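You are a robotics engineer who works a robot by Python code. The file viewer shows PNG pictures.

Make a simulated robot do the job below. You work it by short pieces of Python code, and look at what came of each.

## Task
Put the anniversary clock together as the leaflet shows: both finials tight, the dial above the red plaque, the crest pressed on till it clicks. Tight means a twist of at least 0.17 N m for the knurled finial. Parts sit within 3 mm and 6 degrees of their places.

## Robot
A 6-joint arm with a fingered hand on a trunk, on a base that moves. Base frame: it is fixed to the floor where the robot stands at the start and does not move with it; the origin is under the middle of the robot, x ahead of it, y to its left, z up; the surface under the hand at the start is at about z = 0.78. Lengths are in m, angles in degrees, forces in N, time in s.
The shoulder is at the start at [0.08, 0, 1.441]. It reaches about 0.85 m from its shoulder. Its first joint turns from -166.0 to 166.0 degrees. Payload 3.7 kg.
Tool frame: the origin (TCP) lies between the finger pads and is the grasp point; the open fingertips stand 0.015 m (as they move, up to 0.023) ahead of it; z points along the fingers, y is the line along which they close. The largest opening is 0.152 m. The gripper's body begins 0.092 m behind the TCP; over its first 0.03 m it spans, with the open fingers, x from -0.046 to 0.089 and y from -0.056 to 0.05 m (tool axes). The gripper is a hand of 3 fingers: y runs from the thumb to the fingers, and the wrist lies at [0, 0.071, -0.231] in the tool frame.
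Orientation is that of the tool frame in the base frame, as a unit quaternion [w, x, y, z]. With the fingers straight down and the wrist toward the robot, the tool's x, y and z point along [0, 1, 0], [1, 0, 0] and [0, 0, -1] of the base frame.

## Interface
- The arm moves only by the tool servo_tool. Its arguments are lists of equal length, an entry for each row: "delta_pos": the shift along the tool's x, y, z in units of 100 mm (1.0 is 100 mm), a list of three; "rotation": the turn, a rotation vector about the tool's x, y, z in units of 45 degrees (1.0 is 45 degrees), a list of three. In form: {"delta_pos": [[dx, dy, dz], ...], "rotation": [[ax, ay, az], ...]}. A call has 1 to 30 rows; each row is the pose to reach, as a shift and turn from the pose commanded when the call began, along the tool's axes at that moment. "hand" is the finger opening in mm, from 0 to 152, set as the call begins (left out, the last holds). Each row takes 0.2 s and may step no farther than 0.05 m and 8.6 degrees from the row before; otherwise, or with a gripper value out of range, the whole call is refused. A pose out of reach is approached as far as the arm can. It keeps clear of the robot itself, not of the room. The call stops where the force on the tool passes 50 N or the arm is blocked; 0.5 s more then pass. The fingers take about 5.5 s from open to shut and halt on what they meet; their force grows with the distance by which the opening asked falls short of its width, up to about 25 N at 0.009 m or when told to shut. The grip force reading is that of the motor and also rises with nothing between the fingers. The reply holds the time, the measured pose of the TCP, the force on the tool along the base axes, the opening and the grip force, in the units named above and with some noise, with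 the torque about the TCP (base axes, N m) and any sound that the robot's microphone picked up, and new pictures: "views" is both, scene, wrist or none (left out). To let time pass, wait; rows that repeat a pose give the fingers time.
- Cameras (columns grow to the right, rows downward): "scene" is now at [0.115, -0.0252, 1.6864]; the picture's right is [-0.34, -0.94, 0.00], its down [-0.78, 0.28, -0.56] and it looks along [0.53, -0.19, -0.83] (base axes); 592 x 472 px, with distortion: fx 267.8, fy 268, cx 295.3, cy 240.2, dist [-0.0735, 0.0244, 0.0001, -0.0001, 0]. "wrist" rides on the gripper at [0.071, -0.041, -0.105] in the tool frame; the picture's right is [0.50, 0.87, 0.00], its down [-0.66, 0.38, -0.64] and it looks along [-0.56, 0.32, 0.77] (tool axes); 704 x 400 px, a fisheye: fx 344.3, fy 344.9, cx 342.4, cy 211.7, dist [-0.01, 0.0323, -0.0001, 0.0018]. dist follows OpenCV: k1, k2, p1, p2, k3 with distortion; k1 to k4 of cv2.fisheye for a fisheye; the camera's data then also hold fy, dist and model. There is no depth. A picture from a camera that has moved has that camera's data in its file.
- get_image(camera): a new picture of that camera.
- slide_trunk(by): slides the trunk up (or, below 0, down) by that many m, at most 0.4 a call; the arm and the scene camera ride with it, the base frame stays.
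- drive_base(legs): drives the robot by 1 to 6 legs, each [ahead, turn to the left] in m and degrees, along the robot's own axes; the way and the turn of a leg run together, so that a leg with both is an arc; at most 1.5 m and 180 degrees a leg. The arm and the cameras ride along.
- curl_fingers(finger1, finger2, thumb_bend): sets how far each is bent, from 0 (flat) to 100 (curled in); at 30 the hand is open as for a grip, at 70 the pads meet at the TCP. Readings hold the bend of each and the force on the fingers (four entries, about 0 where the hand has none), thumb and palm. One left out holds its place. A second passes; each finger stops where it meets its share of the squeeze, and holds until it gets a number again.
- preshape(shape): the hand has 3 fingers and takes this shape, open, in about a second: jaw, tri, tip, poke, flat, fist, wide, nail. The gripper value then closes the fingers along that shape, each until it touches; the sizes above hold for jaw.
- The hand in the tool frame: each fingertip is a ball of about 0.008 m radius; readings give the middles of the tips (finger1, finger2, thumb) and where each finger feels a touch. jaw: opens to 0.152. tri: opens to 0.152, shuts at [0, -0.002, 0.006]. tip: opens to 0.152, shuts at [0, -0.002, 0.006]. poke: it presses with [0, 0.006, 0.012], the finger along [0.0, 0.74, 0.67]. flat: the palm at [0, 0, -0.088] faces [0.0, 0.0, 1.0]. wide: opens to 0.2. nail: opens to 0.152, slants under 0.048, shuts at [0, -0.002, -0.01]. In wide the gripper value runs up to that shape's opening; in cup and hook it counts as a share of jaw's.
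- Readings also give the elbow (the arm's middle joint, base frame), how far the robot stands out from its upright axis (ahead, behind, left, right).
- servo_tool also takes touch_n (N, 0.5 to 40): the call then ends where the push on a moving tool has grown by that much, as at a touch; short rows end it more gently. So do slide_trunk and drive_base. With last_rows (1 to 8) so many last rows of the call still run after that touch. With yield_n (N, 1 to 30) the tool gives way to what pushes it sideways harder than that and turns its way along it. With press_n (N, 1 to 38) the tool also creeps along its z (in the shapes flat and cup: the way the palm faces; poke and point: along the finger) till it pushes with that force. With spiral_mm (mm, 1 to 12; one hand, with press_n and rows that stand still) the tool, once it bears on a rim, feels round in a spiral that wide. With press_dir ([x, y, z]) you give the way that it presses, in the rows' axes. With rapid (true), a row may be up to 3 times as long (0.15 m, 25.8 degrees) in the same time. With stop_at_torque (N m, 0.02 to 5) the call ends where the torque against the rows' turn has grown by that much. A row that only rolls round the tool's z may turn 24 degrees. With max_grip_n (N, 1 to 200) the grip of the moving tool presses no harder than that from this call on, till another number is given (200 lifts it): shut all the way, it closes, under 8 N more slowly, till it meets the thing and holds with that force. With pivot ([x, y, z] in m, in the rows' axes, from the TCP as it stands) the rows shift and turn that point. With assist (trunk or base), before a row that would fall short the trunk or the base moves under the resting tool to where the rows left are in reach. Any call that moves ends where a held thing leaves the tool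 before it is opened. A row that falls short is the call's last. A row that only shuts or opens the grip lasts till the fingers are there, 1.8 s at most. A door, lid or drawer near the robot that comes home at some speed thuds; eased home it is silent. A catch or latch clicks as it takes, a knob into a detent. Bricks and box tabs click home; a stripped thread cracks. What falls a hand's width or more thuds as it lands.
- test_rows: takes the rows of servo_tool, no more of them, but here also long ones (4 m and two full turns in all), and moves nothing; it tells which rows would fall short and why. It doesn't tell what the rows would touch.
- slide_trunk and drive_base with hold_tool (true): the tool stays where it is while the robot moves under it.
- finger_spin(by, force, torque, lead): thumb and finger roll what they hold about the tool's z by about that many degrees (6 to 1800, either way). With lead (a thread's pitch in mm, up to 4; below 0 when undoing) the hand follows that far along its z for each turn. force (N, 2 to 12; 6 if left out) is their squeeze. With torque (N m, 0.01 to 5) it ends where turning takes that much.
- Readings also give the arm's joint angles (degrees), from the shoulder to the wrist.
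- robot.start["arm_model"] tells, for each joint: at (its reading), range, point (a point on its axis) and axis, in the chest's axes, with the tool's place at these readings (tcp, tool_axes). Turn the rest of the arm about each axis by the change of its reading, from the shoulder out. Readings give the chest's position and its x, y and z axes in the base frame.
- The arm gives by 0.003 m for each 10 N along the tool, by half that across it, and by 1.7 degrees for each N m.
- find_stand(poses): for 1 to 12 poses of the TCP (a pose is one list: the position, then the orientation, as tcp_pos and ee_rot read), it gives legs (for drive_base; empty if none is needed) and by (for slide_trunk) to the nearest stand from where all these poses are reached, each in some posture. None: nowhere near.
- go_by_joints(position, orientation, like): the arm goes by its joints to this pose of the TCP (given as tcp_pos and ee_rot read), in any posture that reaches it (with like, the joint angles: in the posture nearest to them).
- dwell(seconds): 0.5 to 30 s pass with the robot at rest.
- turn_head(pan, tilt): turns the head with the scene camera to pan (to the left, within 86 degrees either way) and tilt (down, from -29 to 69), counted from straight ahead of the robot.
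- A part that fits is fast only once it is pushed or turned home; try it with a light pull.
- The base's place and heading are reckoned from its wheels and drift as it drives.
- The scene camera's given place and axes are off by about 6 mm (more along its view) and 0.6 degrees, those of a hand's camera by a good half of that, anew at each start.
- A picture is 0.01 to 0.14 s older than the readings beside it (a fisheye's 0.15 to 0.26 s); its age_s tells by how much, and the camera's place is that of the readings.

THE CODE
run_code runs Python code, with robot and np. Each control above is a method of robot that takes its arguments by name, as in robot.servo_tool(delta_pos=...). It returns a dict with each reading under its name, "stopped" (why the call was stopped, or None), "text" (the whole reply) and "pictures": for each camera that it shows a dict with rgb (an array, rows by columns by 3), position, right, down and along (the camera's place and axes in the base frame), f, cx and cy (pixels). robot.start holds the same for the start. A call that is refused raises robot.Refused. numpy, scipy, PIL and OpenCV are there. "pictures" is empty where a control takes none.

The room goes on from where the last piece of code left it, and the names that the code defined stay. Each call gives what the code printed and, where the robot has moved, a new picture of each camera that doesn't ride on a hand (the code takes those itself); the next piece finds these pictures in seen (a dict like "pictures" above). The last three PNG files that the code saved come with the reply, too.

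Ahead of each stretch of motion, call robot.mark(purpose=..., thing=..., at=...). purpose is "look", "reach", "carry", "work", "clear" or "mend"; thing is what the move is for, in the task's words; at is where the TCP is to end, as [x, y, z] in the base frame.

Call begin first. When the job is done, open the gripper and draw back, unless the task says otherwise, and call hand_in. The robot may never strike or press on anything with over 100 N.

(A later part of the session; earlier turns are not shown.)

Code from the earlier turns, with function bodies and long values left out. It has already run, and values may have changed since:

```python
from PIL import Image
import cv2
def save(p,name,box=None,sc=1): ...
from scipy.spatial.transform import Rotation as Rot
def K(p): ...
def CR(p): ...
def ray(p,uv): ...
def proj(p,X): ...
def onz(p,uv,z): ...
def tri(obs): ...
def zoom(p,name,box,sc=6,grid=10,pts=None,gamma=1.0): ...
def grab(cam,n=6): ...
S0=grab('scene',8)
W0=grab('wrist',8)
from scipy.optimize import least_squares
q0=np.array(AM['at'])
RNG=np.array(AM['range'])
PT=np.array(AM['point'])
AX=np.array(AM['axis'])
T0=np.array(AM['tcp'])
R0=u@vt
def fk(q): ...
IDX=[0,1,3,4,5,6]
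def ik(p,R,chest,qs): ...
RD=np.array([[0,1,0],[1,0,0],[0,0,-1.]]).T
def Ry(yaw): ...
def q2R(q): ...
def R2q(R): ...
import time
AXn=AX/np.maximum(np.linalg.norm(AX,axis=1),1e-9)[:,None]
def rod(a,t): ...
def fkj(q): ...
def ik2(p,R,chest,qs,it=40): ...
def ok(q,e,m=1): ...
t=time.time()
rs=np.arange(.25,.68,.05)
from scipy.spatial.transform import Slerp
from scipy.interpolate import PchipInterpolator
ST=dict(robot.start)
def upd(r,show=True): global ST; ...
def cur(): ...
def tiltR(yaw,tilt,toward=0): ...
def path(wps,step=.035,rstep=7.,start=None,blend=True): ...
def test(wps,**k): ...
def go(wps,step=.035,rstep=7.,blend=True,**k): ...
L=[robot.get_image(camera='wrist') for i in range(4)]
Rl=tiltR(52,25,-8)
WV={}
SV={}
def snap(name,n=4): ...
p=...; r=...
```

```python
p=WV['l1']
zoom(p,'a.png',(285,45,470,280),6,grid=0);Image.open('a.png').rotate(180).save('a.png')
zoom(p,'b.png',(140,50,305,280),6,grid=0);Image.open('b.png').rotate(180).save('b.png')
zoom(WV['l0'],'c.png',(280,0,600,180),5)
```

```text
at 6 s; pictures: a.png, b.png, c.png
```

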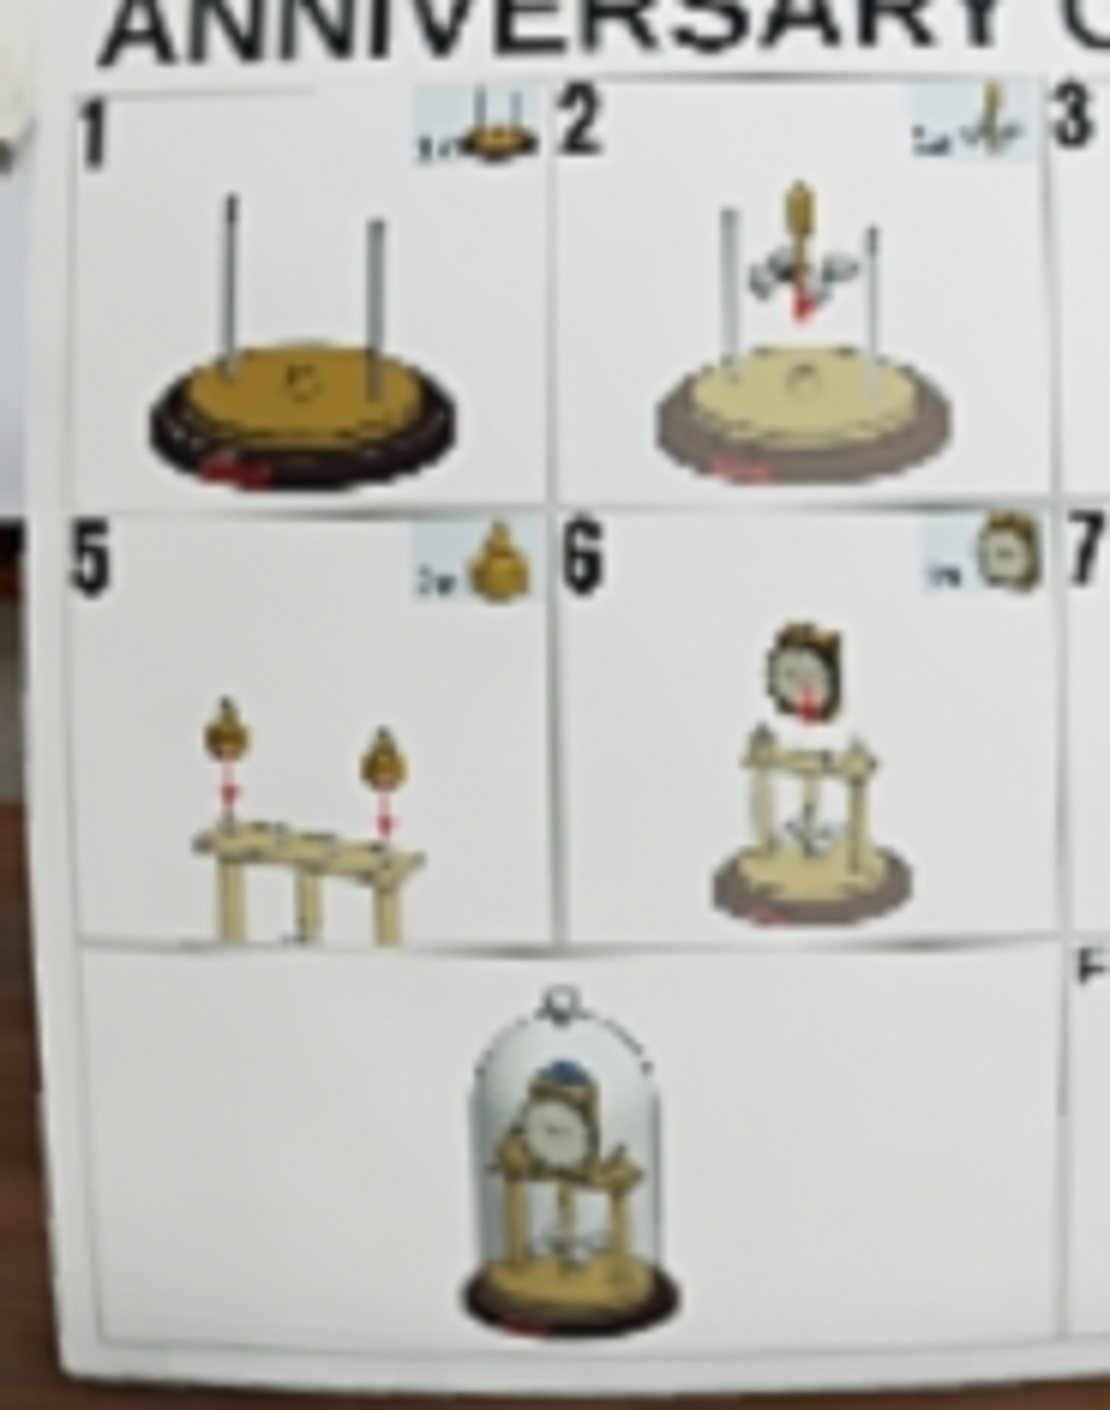

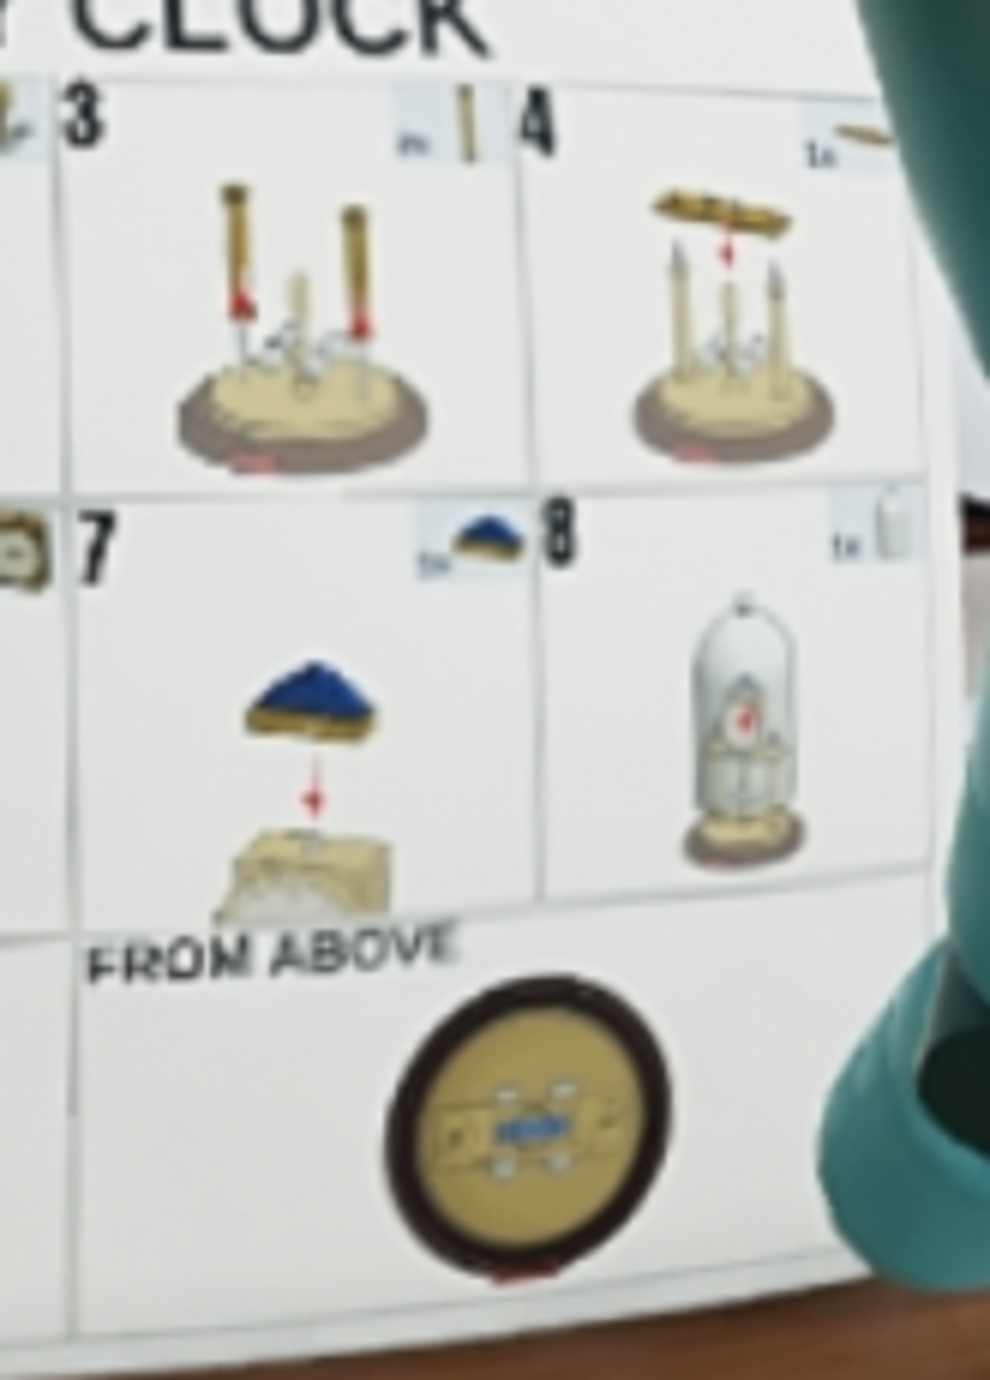

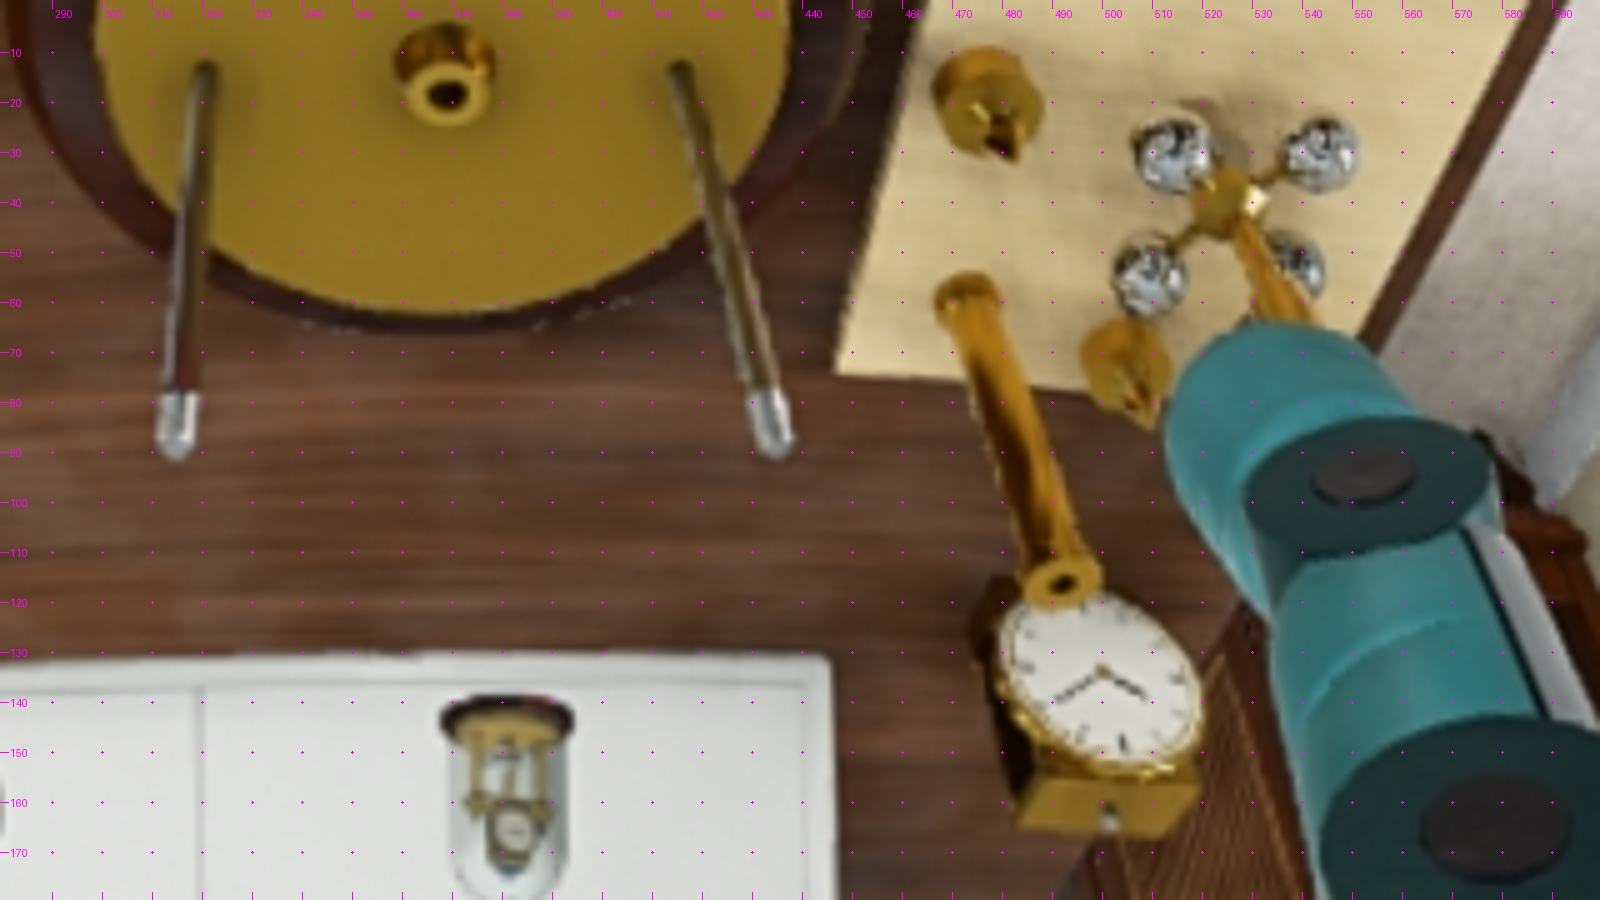

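```python
l0=WV['l0']
for n,o in dict(cup=[(S0,(295.7,247.1)),(W0,(556.8,5.5)),(l0,(369,18.2))],
 rodRtop=[(S0,(309.4,228)),(W0,(581.5,61)),(l0,(314.8,89.5))],rodRbot=[(S0,(307.9,245.8)),(W0,(525,31)),(l0,(320.7,13.5))],
 rodLtop=[(S0,(281.7,233.4)),(l0,(435,89.5))],rodLbot=[(S0,(282.9,250.8)),(l0,(415.6,13.2))],
 colRtop=[(S0,(253.9,227.8)),(l0,(492,116.3))],colRbot=[(S0,(257,242.5)),(l0,(472.7,58.5))],
 fin1tip=[(S0,(262.7,253)),(l0,(482.5,31.5))],fin2tip=[(S0,(243.8,239.5)),(l0,(510.5,85))],
 hub=[(S0,(246.3,254)),(l0,(525.5,40))],b1=[(S0,(253.2,255.3)),(l0,(514.5,30.5))],b2=[(S0,(243.7,258.8)),(l0,(543.5,30.5))],b3=[(S0,(250,248)),(l0,(509.5,54))],b4=[(S0,(241,251.1)),(l0,(537,53.5))],
 stud=[(S0,(232.6,209)),(l0,(501.5,163.5))],tray=[(S0,(263,235.5)),(l0,(446.3,74.2))],leaf=[(S0,(251.8,213)),(l0,(445,131))]).items():
    print(n,*tri(o))
zoom(SV['l1'],'a.png',(225,200,425,345),7)
zoom(SV['l0'],'b.png',(210,150,410,305),7)
```

```text
cup [ 0.6407 -0.2217  0.8135] [array([0.8, 0.8]), array([1. , 2.4]), array([3.6, 1. ])]
rodRtop [ 0.6358 -0.2717  0.9211] [array([1. , 0.7]), array([0.8, 2.9]), array([5. , 0.7])]
rodRbot [ 0.6338 -0.2717  0.8051] [array([1.2, 1.1]), array([1.9, 2.3]), array([4. , 1.3])]
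rodLtop [ 0.6597 -0.1712  0.9074] [array([-0. ,  0.1]), array([-0.3,  0.5])]
rodLbot [ 0.6603 -0.1721  0.7831] [array([0.2, 0.9]), array([-0.1,  3. ])]
colRtop [ 0.749  -0.0867  0.8671] [array([-0. ,  0.1]), array([-0.2,  0.3])]
colRbot [ 0.751  -0.0868  0.7601] [array([-0. ,  0.5]), array([-0.4,  1.5])]
fin1tip [ 0.6744 -0.0934  0.7955] [array([-0. , -0.1]), array([ 0.1, -0.4])]
fin2tip [ 0.7591 -0.039   0.8008] [array([ 0. , -0.3]), array([ 0.3, -0.9])]
hub [ 0.6924 -0.0313  0.7898] [array([0.1, 0.5]), array([-0.2,  1.4])]
b1 [ 0.6709 -0.0551  0.8002] [array([0.1, 0.5]), array([-0.2,  1.6])]
b2 [ 0.6684 -0.0167  0.7998] [array([0.1, 0.4]), array([-0.2,  1.4])]
b3 [ 0.7105 -0.0517  0.7967] [array([0. , 0.4]), array([-0.3,  1.2])]
b4 [ 0.706  -0.0148  0.7995] [array([0. , 0.5]), array([-0.3,  1.4])]
stud [ 0.8928 -0.0304  0.845 ] [array([ 0.1, -0.2]), array([ 0.4, -0.5])]
tray [ 0.7821 -0.1212  0.7562] [array([-0. ,  0.1]), array([-0.1,  0.2])]
leaf [ 0.9237 -0.1083  0.7529] [array([ 0.1, -0.1]), array([ 0.2, -0.3])]
at 6 s; pictures: a.png, b.png
```

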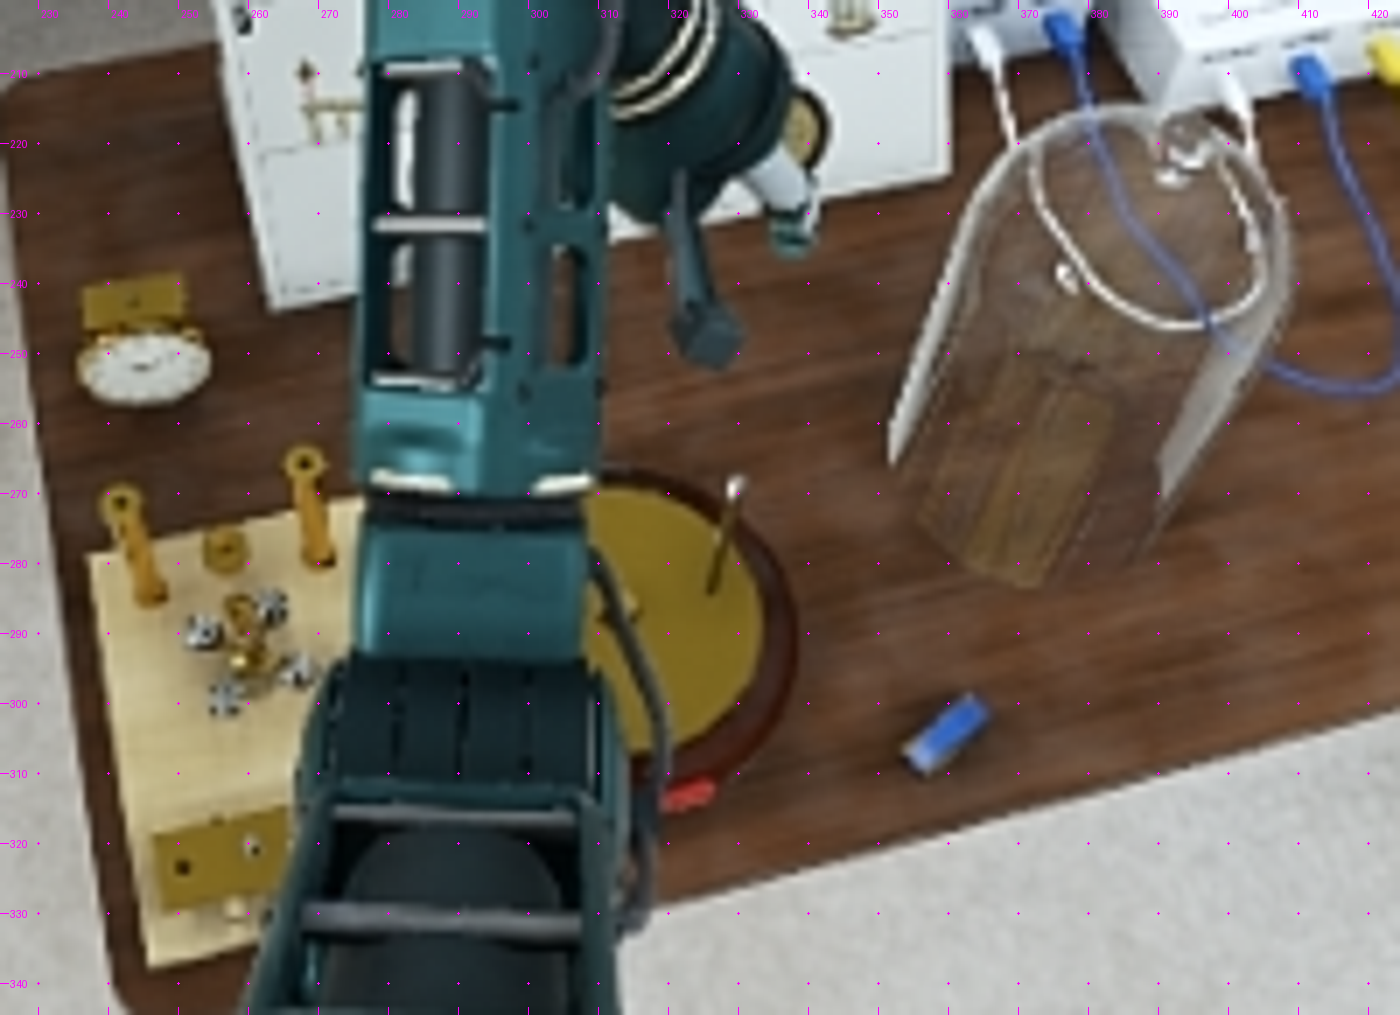

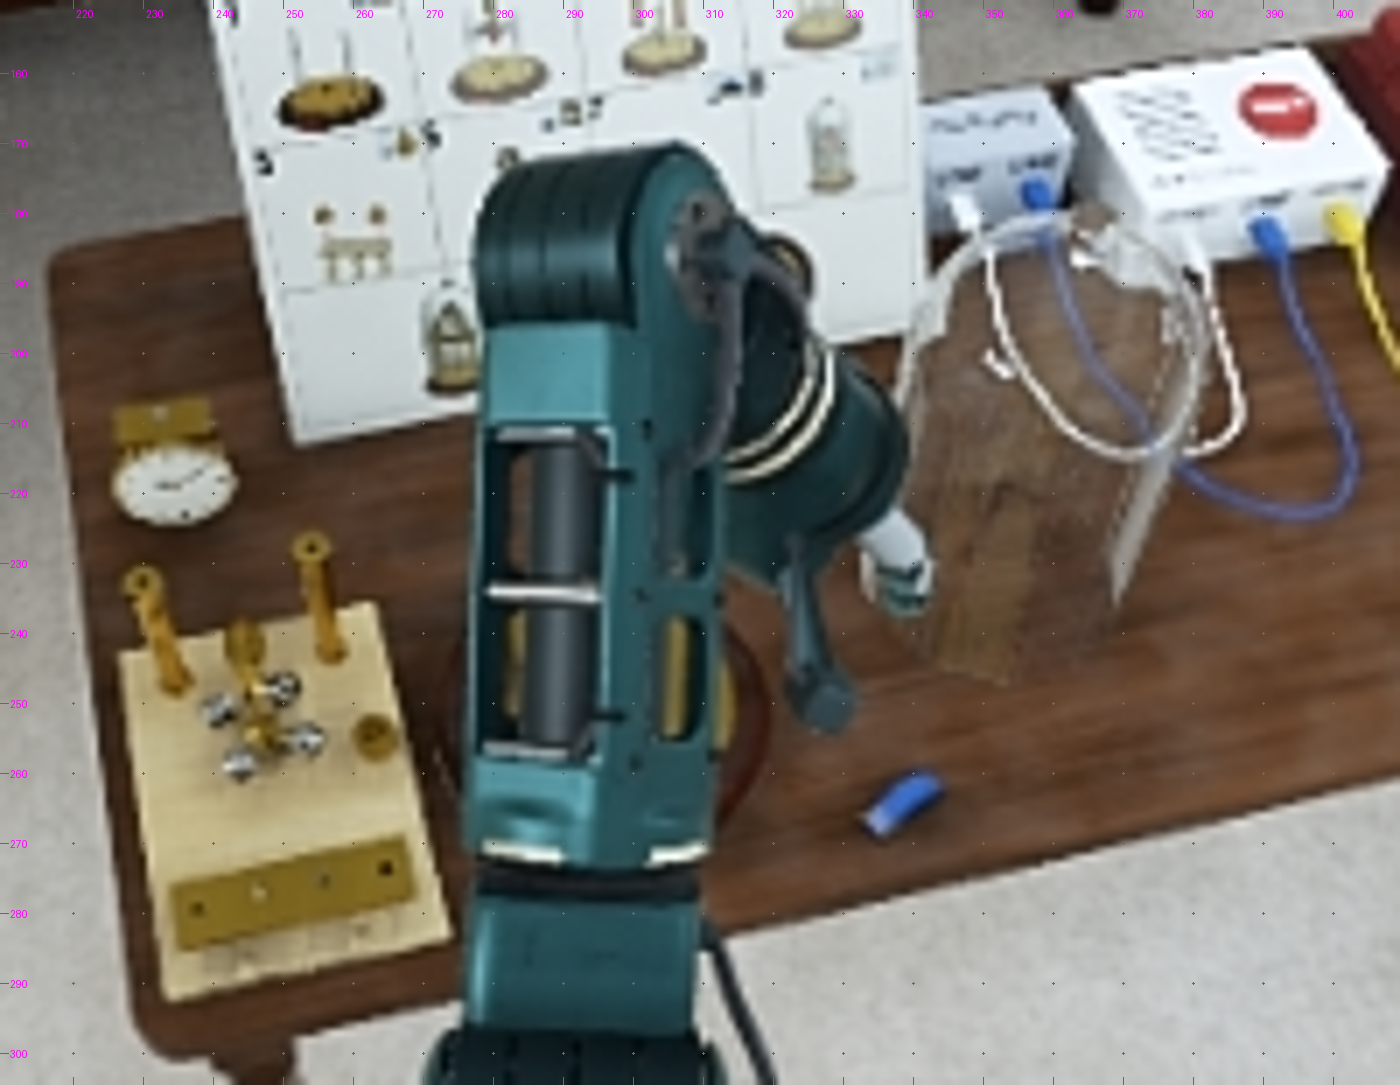

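```python
robot.mark(purpose='reach',thing='pendulum',at=[.685,-.035,.87])
test([((.68,-.23,1.0),105),((.68,-.12,.98),128),((.685,-.035,.94),140)])
r=go([((.68,-.23,1.0),105)],hand=100)
p=snap('v1');save(p,'a.png',None,2);print(r['fingertips'])
r=go([((.68,-.12,.98),128)],hand=70)
p=snap('v2');save(p,'b.png',None,2);print(r['fingertips'])
```

```text
every row is in reach
fingertips at the last pose, as now bent (base frame): [[0.608, -0.065, 0.935], [0.702, 0.046, 0.935], [0.752, -0.091, 0.935]]
t 8.8 p [0.6838, -0.2309, 0.9999] yaw/tilt [104.7   0.1   0.5] F [0.3, 0.2, 0.2] T [-0.01, 0.0, -0.02] w 0.0993 gf 0.1 q [21.9, 27.5, 0.0, 86.7, -30.8, -88.3, -133.0] chz 1.4414  
    joints allow a turn about the tool's z of : [50.0, -40.0]
[[0.0511, 0.0284, 0.0061], [-0.0493, 0.0286, 0.0075], [0.0001, -0.0584, 0.0059]]
t 10.3 p [0.6772, -0.1196, 0.9808] yaw/tilt [128.3  -0.   -0.1] F [-0.3, 0.1, -0.2] T [0.0, 0.03, -0.02] w 0.0695 gf 0.1 q [9.5, 17.2, 0.0, 99.1, -25.8, -84.9, -142.8] chz 1.4414  
    joints allow a turn about the tool's z of : [60.0, -20.0]
[[0.0373, 0.0204, 0.0061], [-0.0369, 0.0208, 0.0063], [0.0006, -0.0427, 0.0059]]
at 10 s; pictures: scene, a.png, b.png
```

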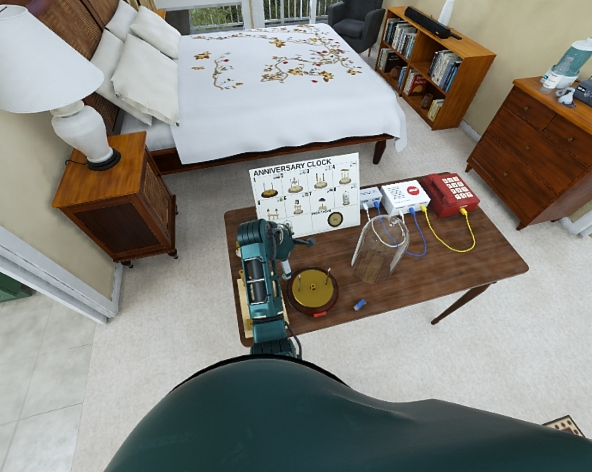

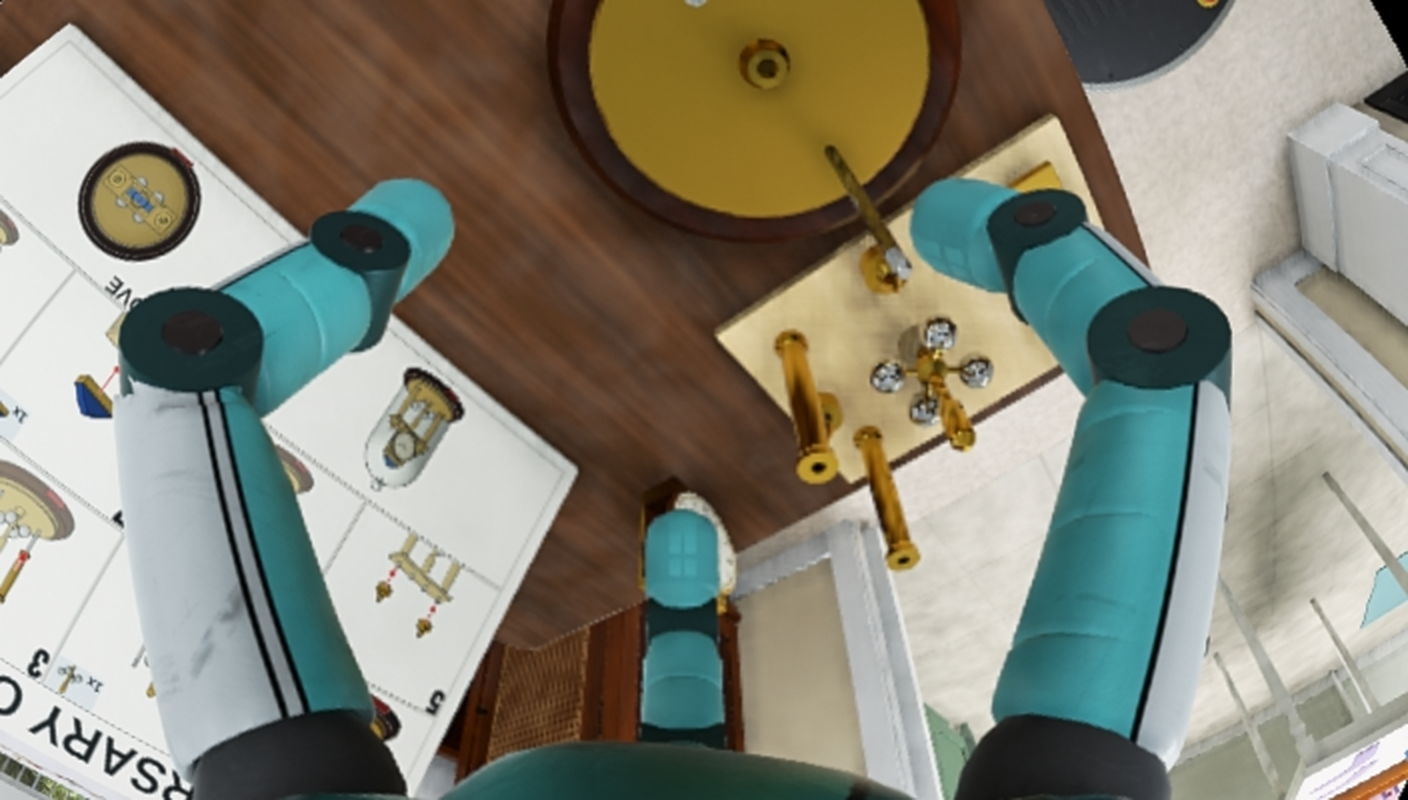

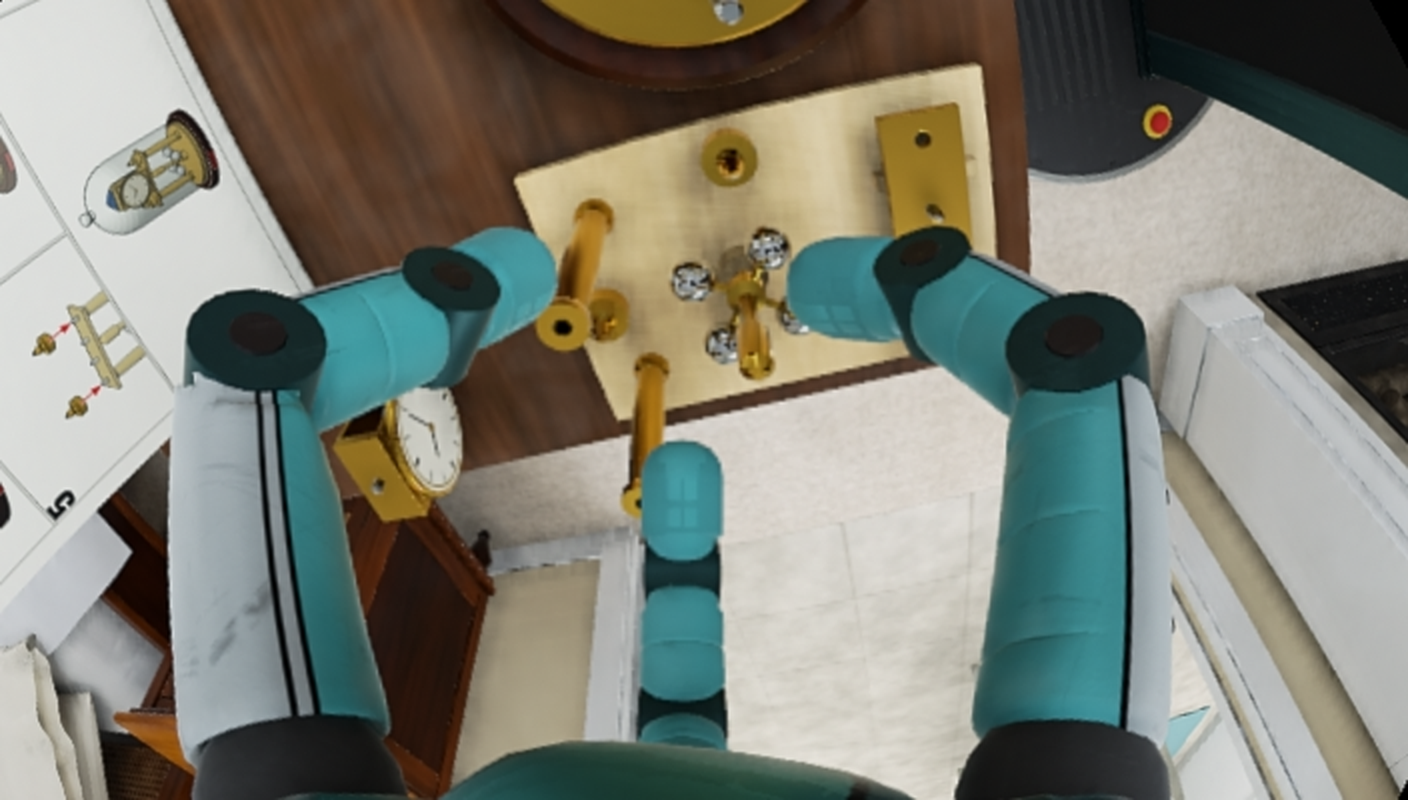

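```python
W0['tcp']=np.array(robot.start['tcp_pos']);W0['R']=q2R(robot.start['ee_rot']);WV['w0']=W0
for k,p in WV.items():
    print(k,p['R'].T@(p['position']-p['tcp']),Rot.from_matrix(p['R'].T@CR(p)).as_rotvec(degrees=True))
for i in range(3):
    l=robot.get_image(camera='wrist');print(l['pictures']['wrist']['position'],l['pictures']['wrist']['along'],l['pictures']['wrist']['age_s'])
print(WV['v2']['position'],WV['v2']['along'])
zoom(WV['v1'],'a.png',(340,40,560,300),5)
zoom(WV['v2'],'b.png',(245,0,505,270),5)
```

```text
l0 [ 0.0713 -0.04   -0.1049] [-36.2401 -21.0756  57.5354]
l1 [ 0.0702 -0.041  -0.1059] [-36.2275 -20.8844  57.3958]
v1 [ 0.073  -0.0417 -0.1034] [-36.2621 -20.8635  57.3974]
v2 [ 0.0718 -0.0403 -0.1042] [-36.334  -20.9028  57.4585]
w0 [ 0.0699 -0.0421 -0.103 ] [-36.3205 -20.8621  57.2515]
[ 0.6457 -0.1955  1.0851] [ 0.238   0.5971 -0.766 ] 0.222
[ 0.6457 -0.1955  1.0851] [ 0.238   0.5971 -0.766 ] 0.222
[ 0.6457 -0.1955  1.0851] [ 0.238   0.5971 -0.766 ] 0.222
[ 0.6457 -0.1955  1.0851] [ 0.238   0.5971 -0.766 ]
at 10 s; pictures: a.png, b.png
```

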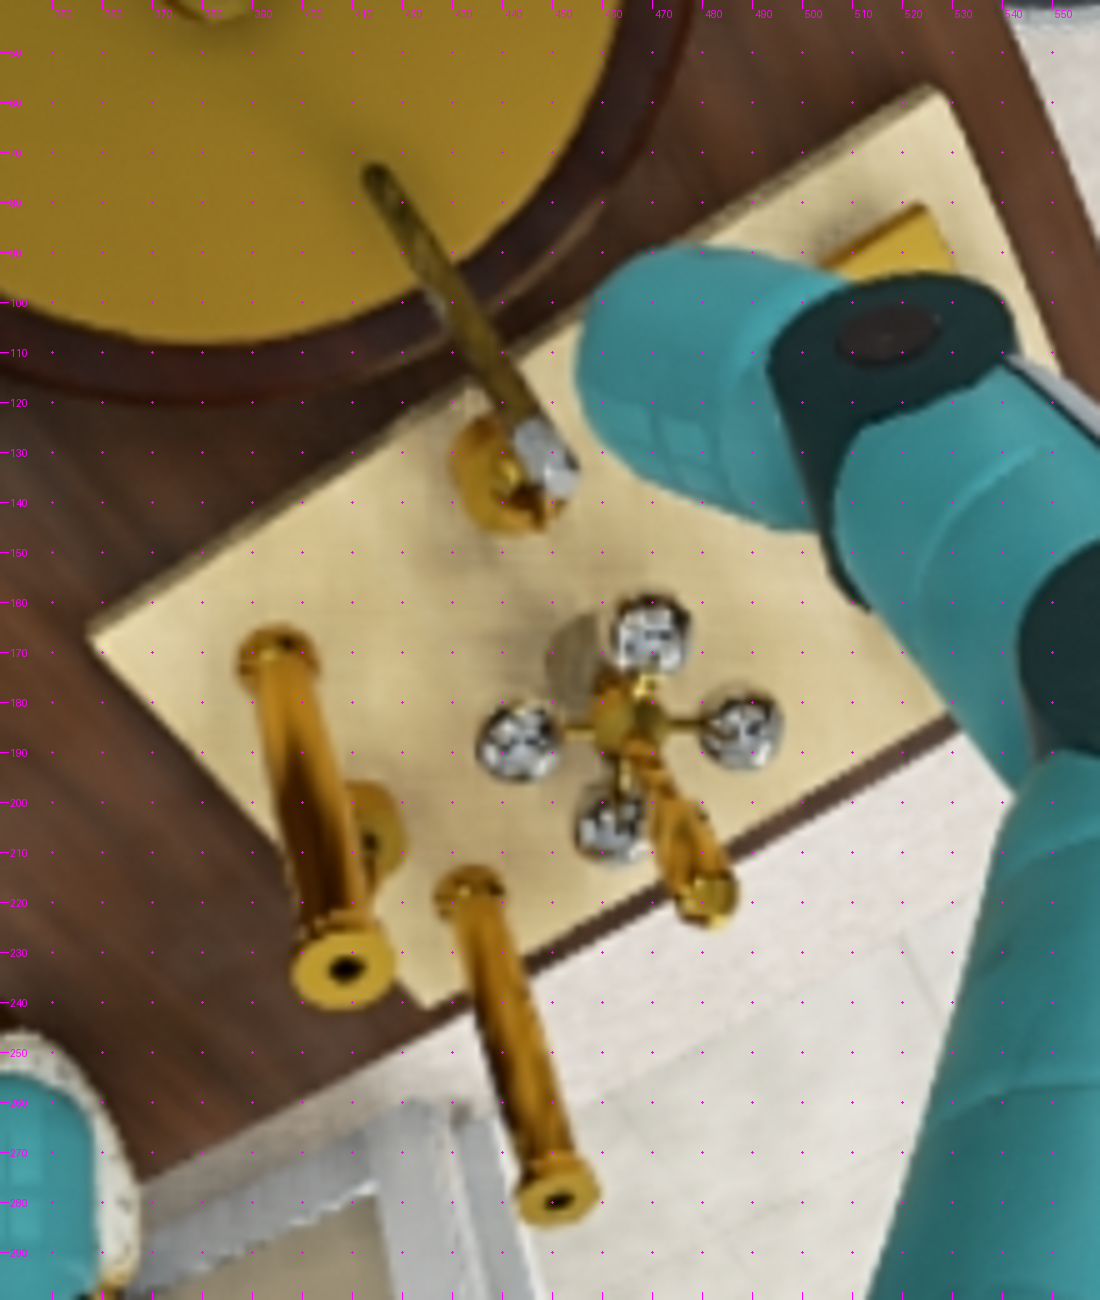

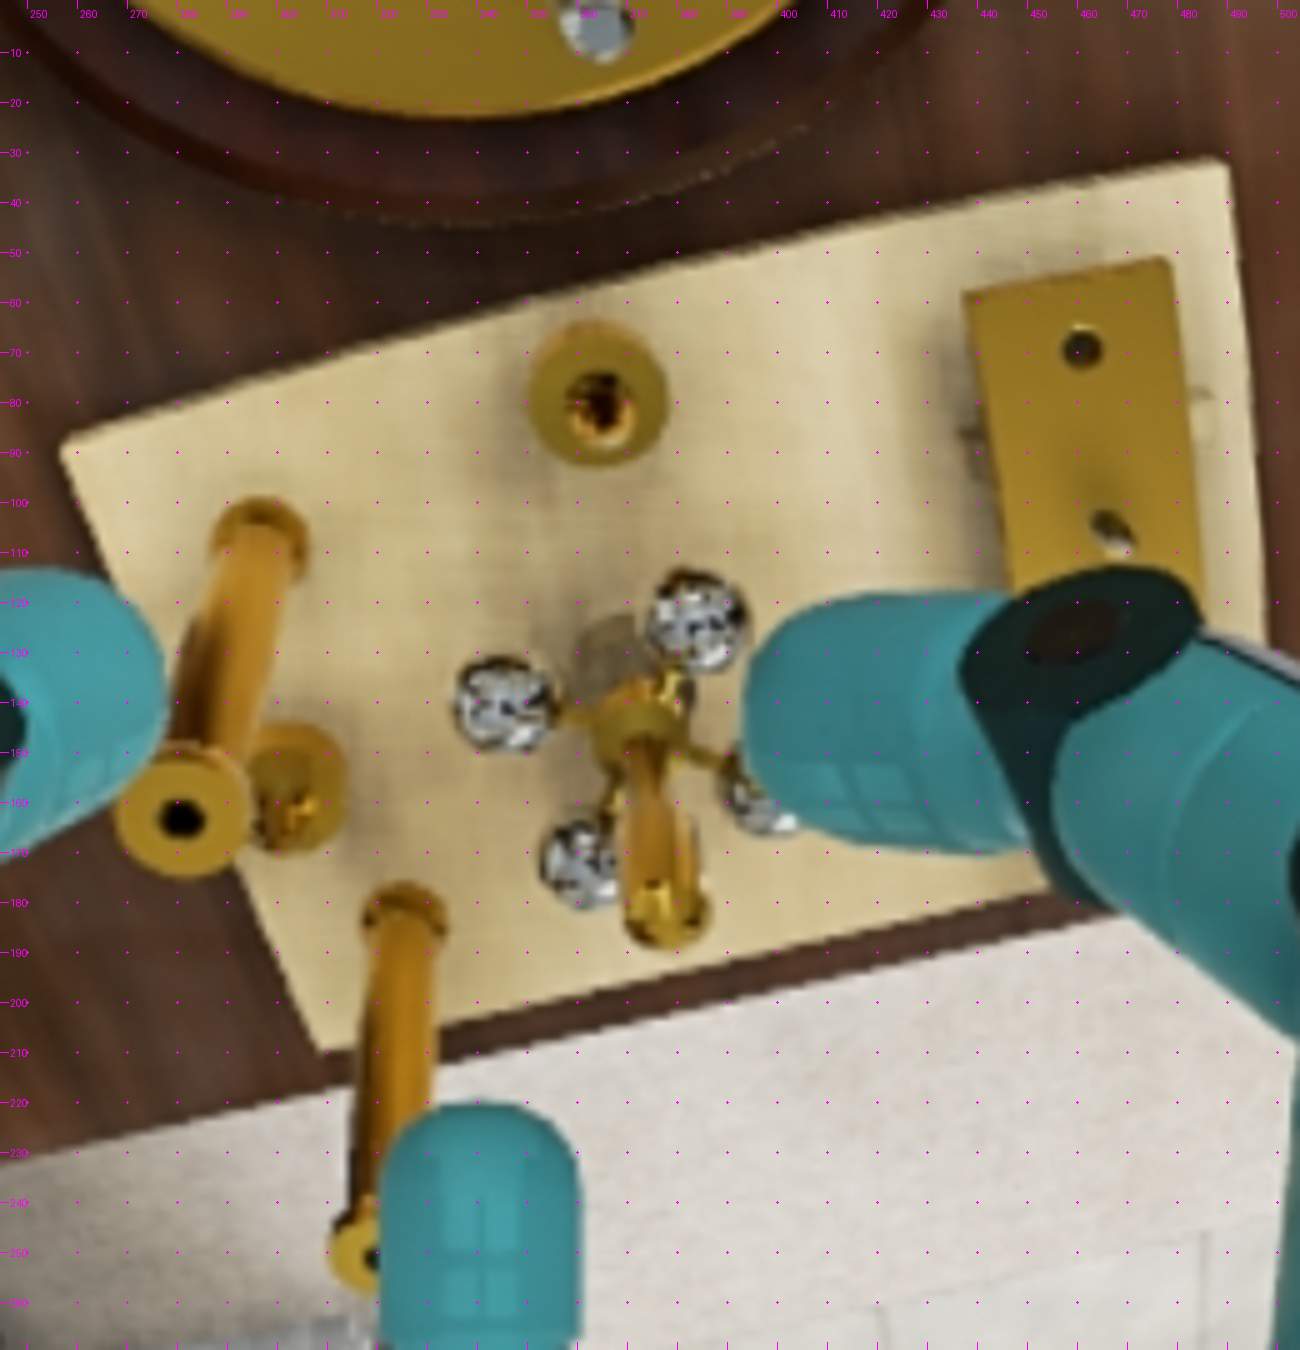

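```python
HE_t=np.array([.0712,-.041,-.1046]);HE_R=Rot.from_rotvec([-36.277,-20.918,57.408],degrees=True).as_matrix()
for k in WV: WV[k]['stand']=0 if k in('w0','l0') else 1
OBS=dict(
 cup=dict(w0=(556.8,5.5),l0=(369,18.2),v1=(383,33.5)),
 rodRbot=dict(w0=(525,31),l0=(320.7,13.5)),
 rodRtop=dict(w0=(581,61),l0=(314.8,89.5)),
 rodLtop=dict(l0=(435,89.5),v1=(450.5,135),v2=(364.5,6)),rodLbot=dict(l0=(415.6,13.2),v1=(415,75)),
 colRtop=dict(l0=(492,116.3),v1=(408.7,233.3),v2=(281,163.3)),
 colLtop=dict(v1=(451,279.6),v2=(320.5,251)),
 b1=dict(l0=(514.5,30.5),v1=(469.8,166.8),v2=(384,123.8)),b2=dict(l0=(543.5,30.5),v1=(488,185.7)),
 b3=dict(l0=(509.5,54),v1=(443.3,187.8),v2=(345.2,140.5)),b4=dict(l0=(537,53.5),v1=(462,204.7),v2=(360.8,172.2)),
 trayFR=dict(l0=(446.3,74.2),v1=(356.7,167),v2=(256.5,89)),trayNR=dict(v1=(528,57.5),v2=(490,32)),trayFL=dict(v1=(425,241),v2=(308.5,210)),
 plc=dict(v1=(523.8,81),v2=(478,51)),stud=dict(l0=(501.5,163.5),v2=(188.5,243.5)),
 leafBL=dict(w0=(671.5,61.5),l0=(445,131),v1=(289,234),l1=(458.5,50)),
 pendtop=dict(v1=(481.5,219.5),v2=(377.8,182)),fin1tip=dict(l0=(482.5,31.5),v1=(448,145.3)))
def adj(p,he,so=None,dv=None):
    R=CR(p);o=np.array(p['position'])+R@he[:3];R=R@Rot.from_rotvec(he[3:6]).as_matrix()
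    if dv is not None: o=o+dv[:3];R=Rot.from_rotvec(dv[3:]).as_matrix()@R
    if so is not None:
        Z=Rot.from_rotvec([0,0,so[2]]).as_matrix();o=Z@o+[so[0],so[1],0];R=Z@R
    q=dict(p);q.update(position=o,right=R[:,0],down=R[:,1],along=R[:,2]);return q
def BA(OBS,ref=1,sv=(.0003,.0005),verbose=True,sig={}):
    views=sorted({v for o in OBS.values() for v in o});stands=sorted({WV[v]['stand'] for v in views}-{ref});names=list(OBS)
    ns=len(stands);nv=len(views)
    per={v:([i for i,n in enumerate(names) if v in OBS[n]],np.array([OBS[n][v] for n in names if v in OBS[n]],float)) for v in views}
    loc={v:(ray(WV[v],per[v][1]).reshape(-1,3))@CR(WV[v]) for v in views}
    wt=np.array([1/sig.get(n,.3 if n[0]=='_' else .6) for n in names])
    def cams(x):
        return {v:adj(WV[v],x[:6],None if WV[v]['stand']==ref else x[6+3*stands.index(WV[v]['stand']):][:3],x[6+3*ns+6*i:][:6]) for i,v in enumerate(views)}
    def pts(C):
        X=None
        for it in range(2):
            A=np.zeros((len(names),3,3));b=np.zeros((len(names),3))
            for v in views:
                ii=per[v][0];d=loc[v]@CR(C[v]).T;M=np.eye(3)-d[:,:,None]*d[:,None,:]
                if X is not None:M=M/np.sum((X[ii]-C[v]['position'])**2,1)[:,None,None]
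                A[ii]+=M;b[ii]+=M@C[v]['position']
            X=np.linalg.solve(A,b[:,:,None])[:,:,0]
        return X
    pri=np.r_[[.003]*3,[.006]*3,[.005,.005,.005]*ns,([sv[0]]*3+[sv[1]]*3)*nv]
    def f(x):
        C=cams(x*pri);X=pts(C)
        e=np.concatenate([((proj(C[v],X[per[v][0]]).reshape(-1,2)-per[v][1])*wt[per[v][0],None]).ravel() for v in views])
        e=np.sign(e)*np.sqrt(4*np.log1p(e*e/4))
        return np.r_[e,x]
    r=least_squares(f,np.zeros(len(pri)),diff_step=None,max_nfev=60);x=r.x*pri;C=cams(x);X=pts(C)
    sd=np.sqrt(np.diag(np.linalg.inv(r.jac.T@r.jac)))*pri
    print('he mm',x[:3]*1e3,'+-',sd[:3]*1e3,'deg',np.degrees(x[3:6]),'+-',np.degrees(sd[3:6]),'stands',x[6:6+3*ns]*1e3)
    for i,v in enumerate(views):
        e=proj(C[v],X[per[v][0]]).reshape(-1,2)-per[v][1];d=x[6+3*ns+6*i:][:6]
        print(' ',v,len(e),'med',np.round(np.median(np.linalg.norm(e,axis=1)),2),np.round(d[:3]*1e3,2),np.round(np.degrees(d[3:]),3))
    if verbose:
        for i,n in enumerate(names):
            if n[0]!='_':print(n,X[i],{v:np.round(proj(C[v],X[i])-OBS[n][v],1).tolist() for v in OBS[n]})
    return x[:6],C,dict(zip(names,X))
HE,C,X=BA(OBS)
```

```text
he mm [1.0649 2.4643 0.1404] +- [1.4007 1.8955 1.3114] deg [-0.1281  0.2909  0.0799] +- [0.1623 0.2028 0.1787] stands [-4.8628 -2.9782  2.8499]
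  l0 14 med 0.23 [-0.03  0.14  0.04] [ 0.015 -0.001  0.01 ]
  l1 1 med 0.79 [-0.01 -0.1  -0.04] [-0.006  0.002 -0.004]
  v1 16 med 0.26 [-0.36  0.3   0.09] [0.013 0.012 0.017]
  v2 12 med 0.19 [ 0.39 -0.19 -0.05] [-0.012 -0.014 -0.01 ]
  w0 4 med 0.23 [ 0.01 -0.15 -0.05] [-0.011  0.002 -0.007]
cup [ 0.6367 -0.2235  0.8167] {'w0': [-0.5, 0.5], 'l0': [0.1, 0.1], 'v1': [0.3, 0.2]}
rodRbot [ 0.6283 -0.2734  0.8098] {'w0': [0.0, 0.0], 'l0': [-0.0, -0.0]}
rodRtop [ 0.6289 -0.2735  0.927 ] {'w0': [0.1, 0.0], 'l0': [-0.0, -0.0]}
rodLtop [ 0.6423 -0.1737  0.9237] {'l0': [-1.2, -0.3], 'v1': [0.4, 0.2], 'v2': [-0.1, 0.4]}
rodLbot [ 0.6419 -0.1727  0.8043] {'l0': [0.1, 0.1], 'v1': [-0.0, -0.1]}
colRtop [ 0.7329 -0.0897  0.8808] {'l0': [-0.1, -0.1], 'v1': [0.2, -0.1], 'v2': [-0.1, 0.1]}
colLtop [0.7437 0.0037 0.8795] {'v1': [0.1, -0.1], 'v2': [-0.1, 0.0]}
b1 [ 0.659  -0.0581  0.8127] {'l0': [-0.2, 0.1], 'v1': [0.1, -0.5], 'v2': [-0.1, 0.4]}
b2 [ 0.6567 -0.0203  0.8122] {'l0': [0.2, 0.2], 'v1': [-0.1, -0.2]}
b3 [ 0.6972 -0.054   0.8103] {'l0': [0.4, 0.2], 'v1': [0.1, -0.2], 'v2': [-0.2, -0.1]}
b4 [ 0.6958 -0.0154  0.8084] {'l0': [0.5, 0.1], 'v1': [-0.2, 0.3], 'v2': [0.1, -0.5]}
trayFR [ 0.7601 -0.1235  0.7787] {'l0': [0.1, -0.6], 'v1': [0.5, 0.6], 'v2': [-0.6, -0.5]}
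trayNR [ 0.5377 -0.1016  0.782 ] {'v1': [0.0, -0.0], 'v2': [-0.0, -0.0]}
trayFL [0.7789 0.0362 0.7718] {'v1': [0.1, -0.1], 'v2': [-0.1, 0.0]}
plc [ 0.5586 -0.0927  0.7987] {'v1': [0.4, -0.1], 'v2': [-0.3, -0.0]}
stud [ 0.8768 -0.0329  0.8578] {'l0': [0.1, 0.1], 'v2': [-0.0, -0.1]}
leafBL [ 0.9003 -0.1087  0.773 ] {'w0': [-0.4, 0.1], 'l0': [0.6, -0.1], 'v1': [0.2, 0.6], 'l1': [-0.8, -0.2]}
pendtop [ 0.6758 -0.0412  0.8701] {'v1': [0.1, -0.1], 'v2': [-0.1, 0.0]}
fin1tip [ 0.6623 -0.0962  0.8124] {'l0': [0.3, 0.2], 'v1': [-0.1, -0.3]}
at 10 s; pictures: none, as the robot has not moved
```

```python
def toolcam(p,he=None):
    q=dict(p);q.update(position=HE_t,right=HE_R[:,0],down=HE_R[:,1],along=HE_R[:,2]);return adj(q,HE if he is None else he)
def sph(c,X,r,n=40):
    d=np.array(X)-c['position'];L=np.linalg.norm(d);d/=L;a=np.cross(d,[.3,.5,.8]);a/=np.linalg.norm(a);b=np.cross(d,a);t=np.linspace(0,2*np.pi,n,endpoint=False);s=r/L
    return proj(c,c['position']+d*np.sqrt(1-s*s)+s*(np.outer(np.cos(t),a)+np.outer(np.sin(t),b)))
ims=[]
for v in('l1','v1','v2'):
    c=toolcam(WV[v]);row=[]
    for t in WV[v]['tips']:
        u=proj(c,t).astype(int);zoom(c,'t.png',(u[0]-40,u[1]-40,u[0]+40,u[1]+40),6,pts=sph(c,t,.008));row.append(np.array(Image.open('t.png')))
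    ims.append(np.hstack(row))
import os;os.remove('t.png')
Image.fromarray(np.vstack(ims)).save('a.png')
```

```text
at 10 s; pictures: a.png
```

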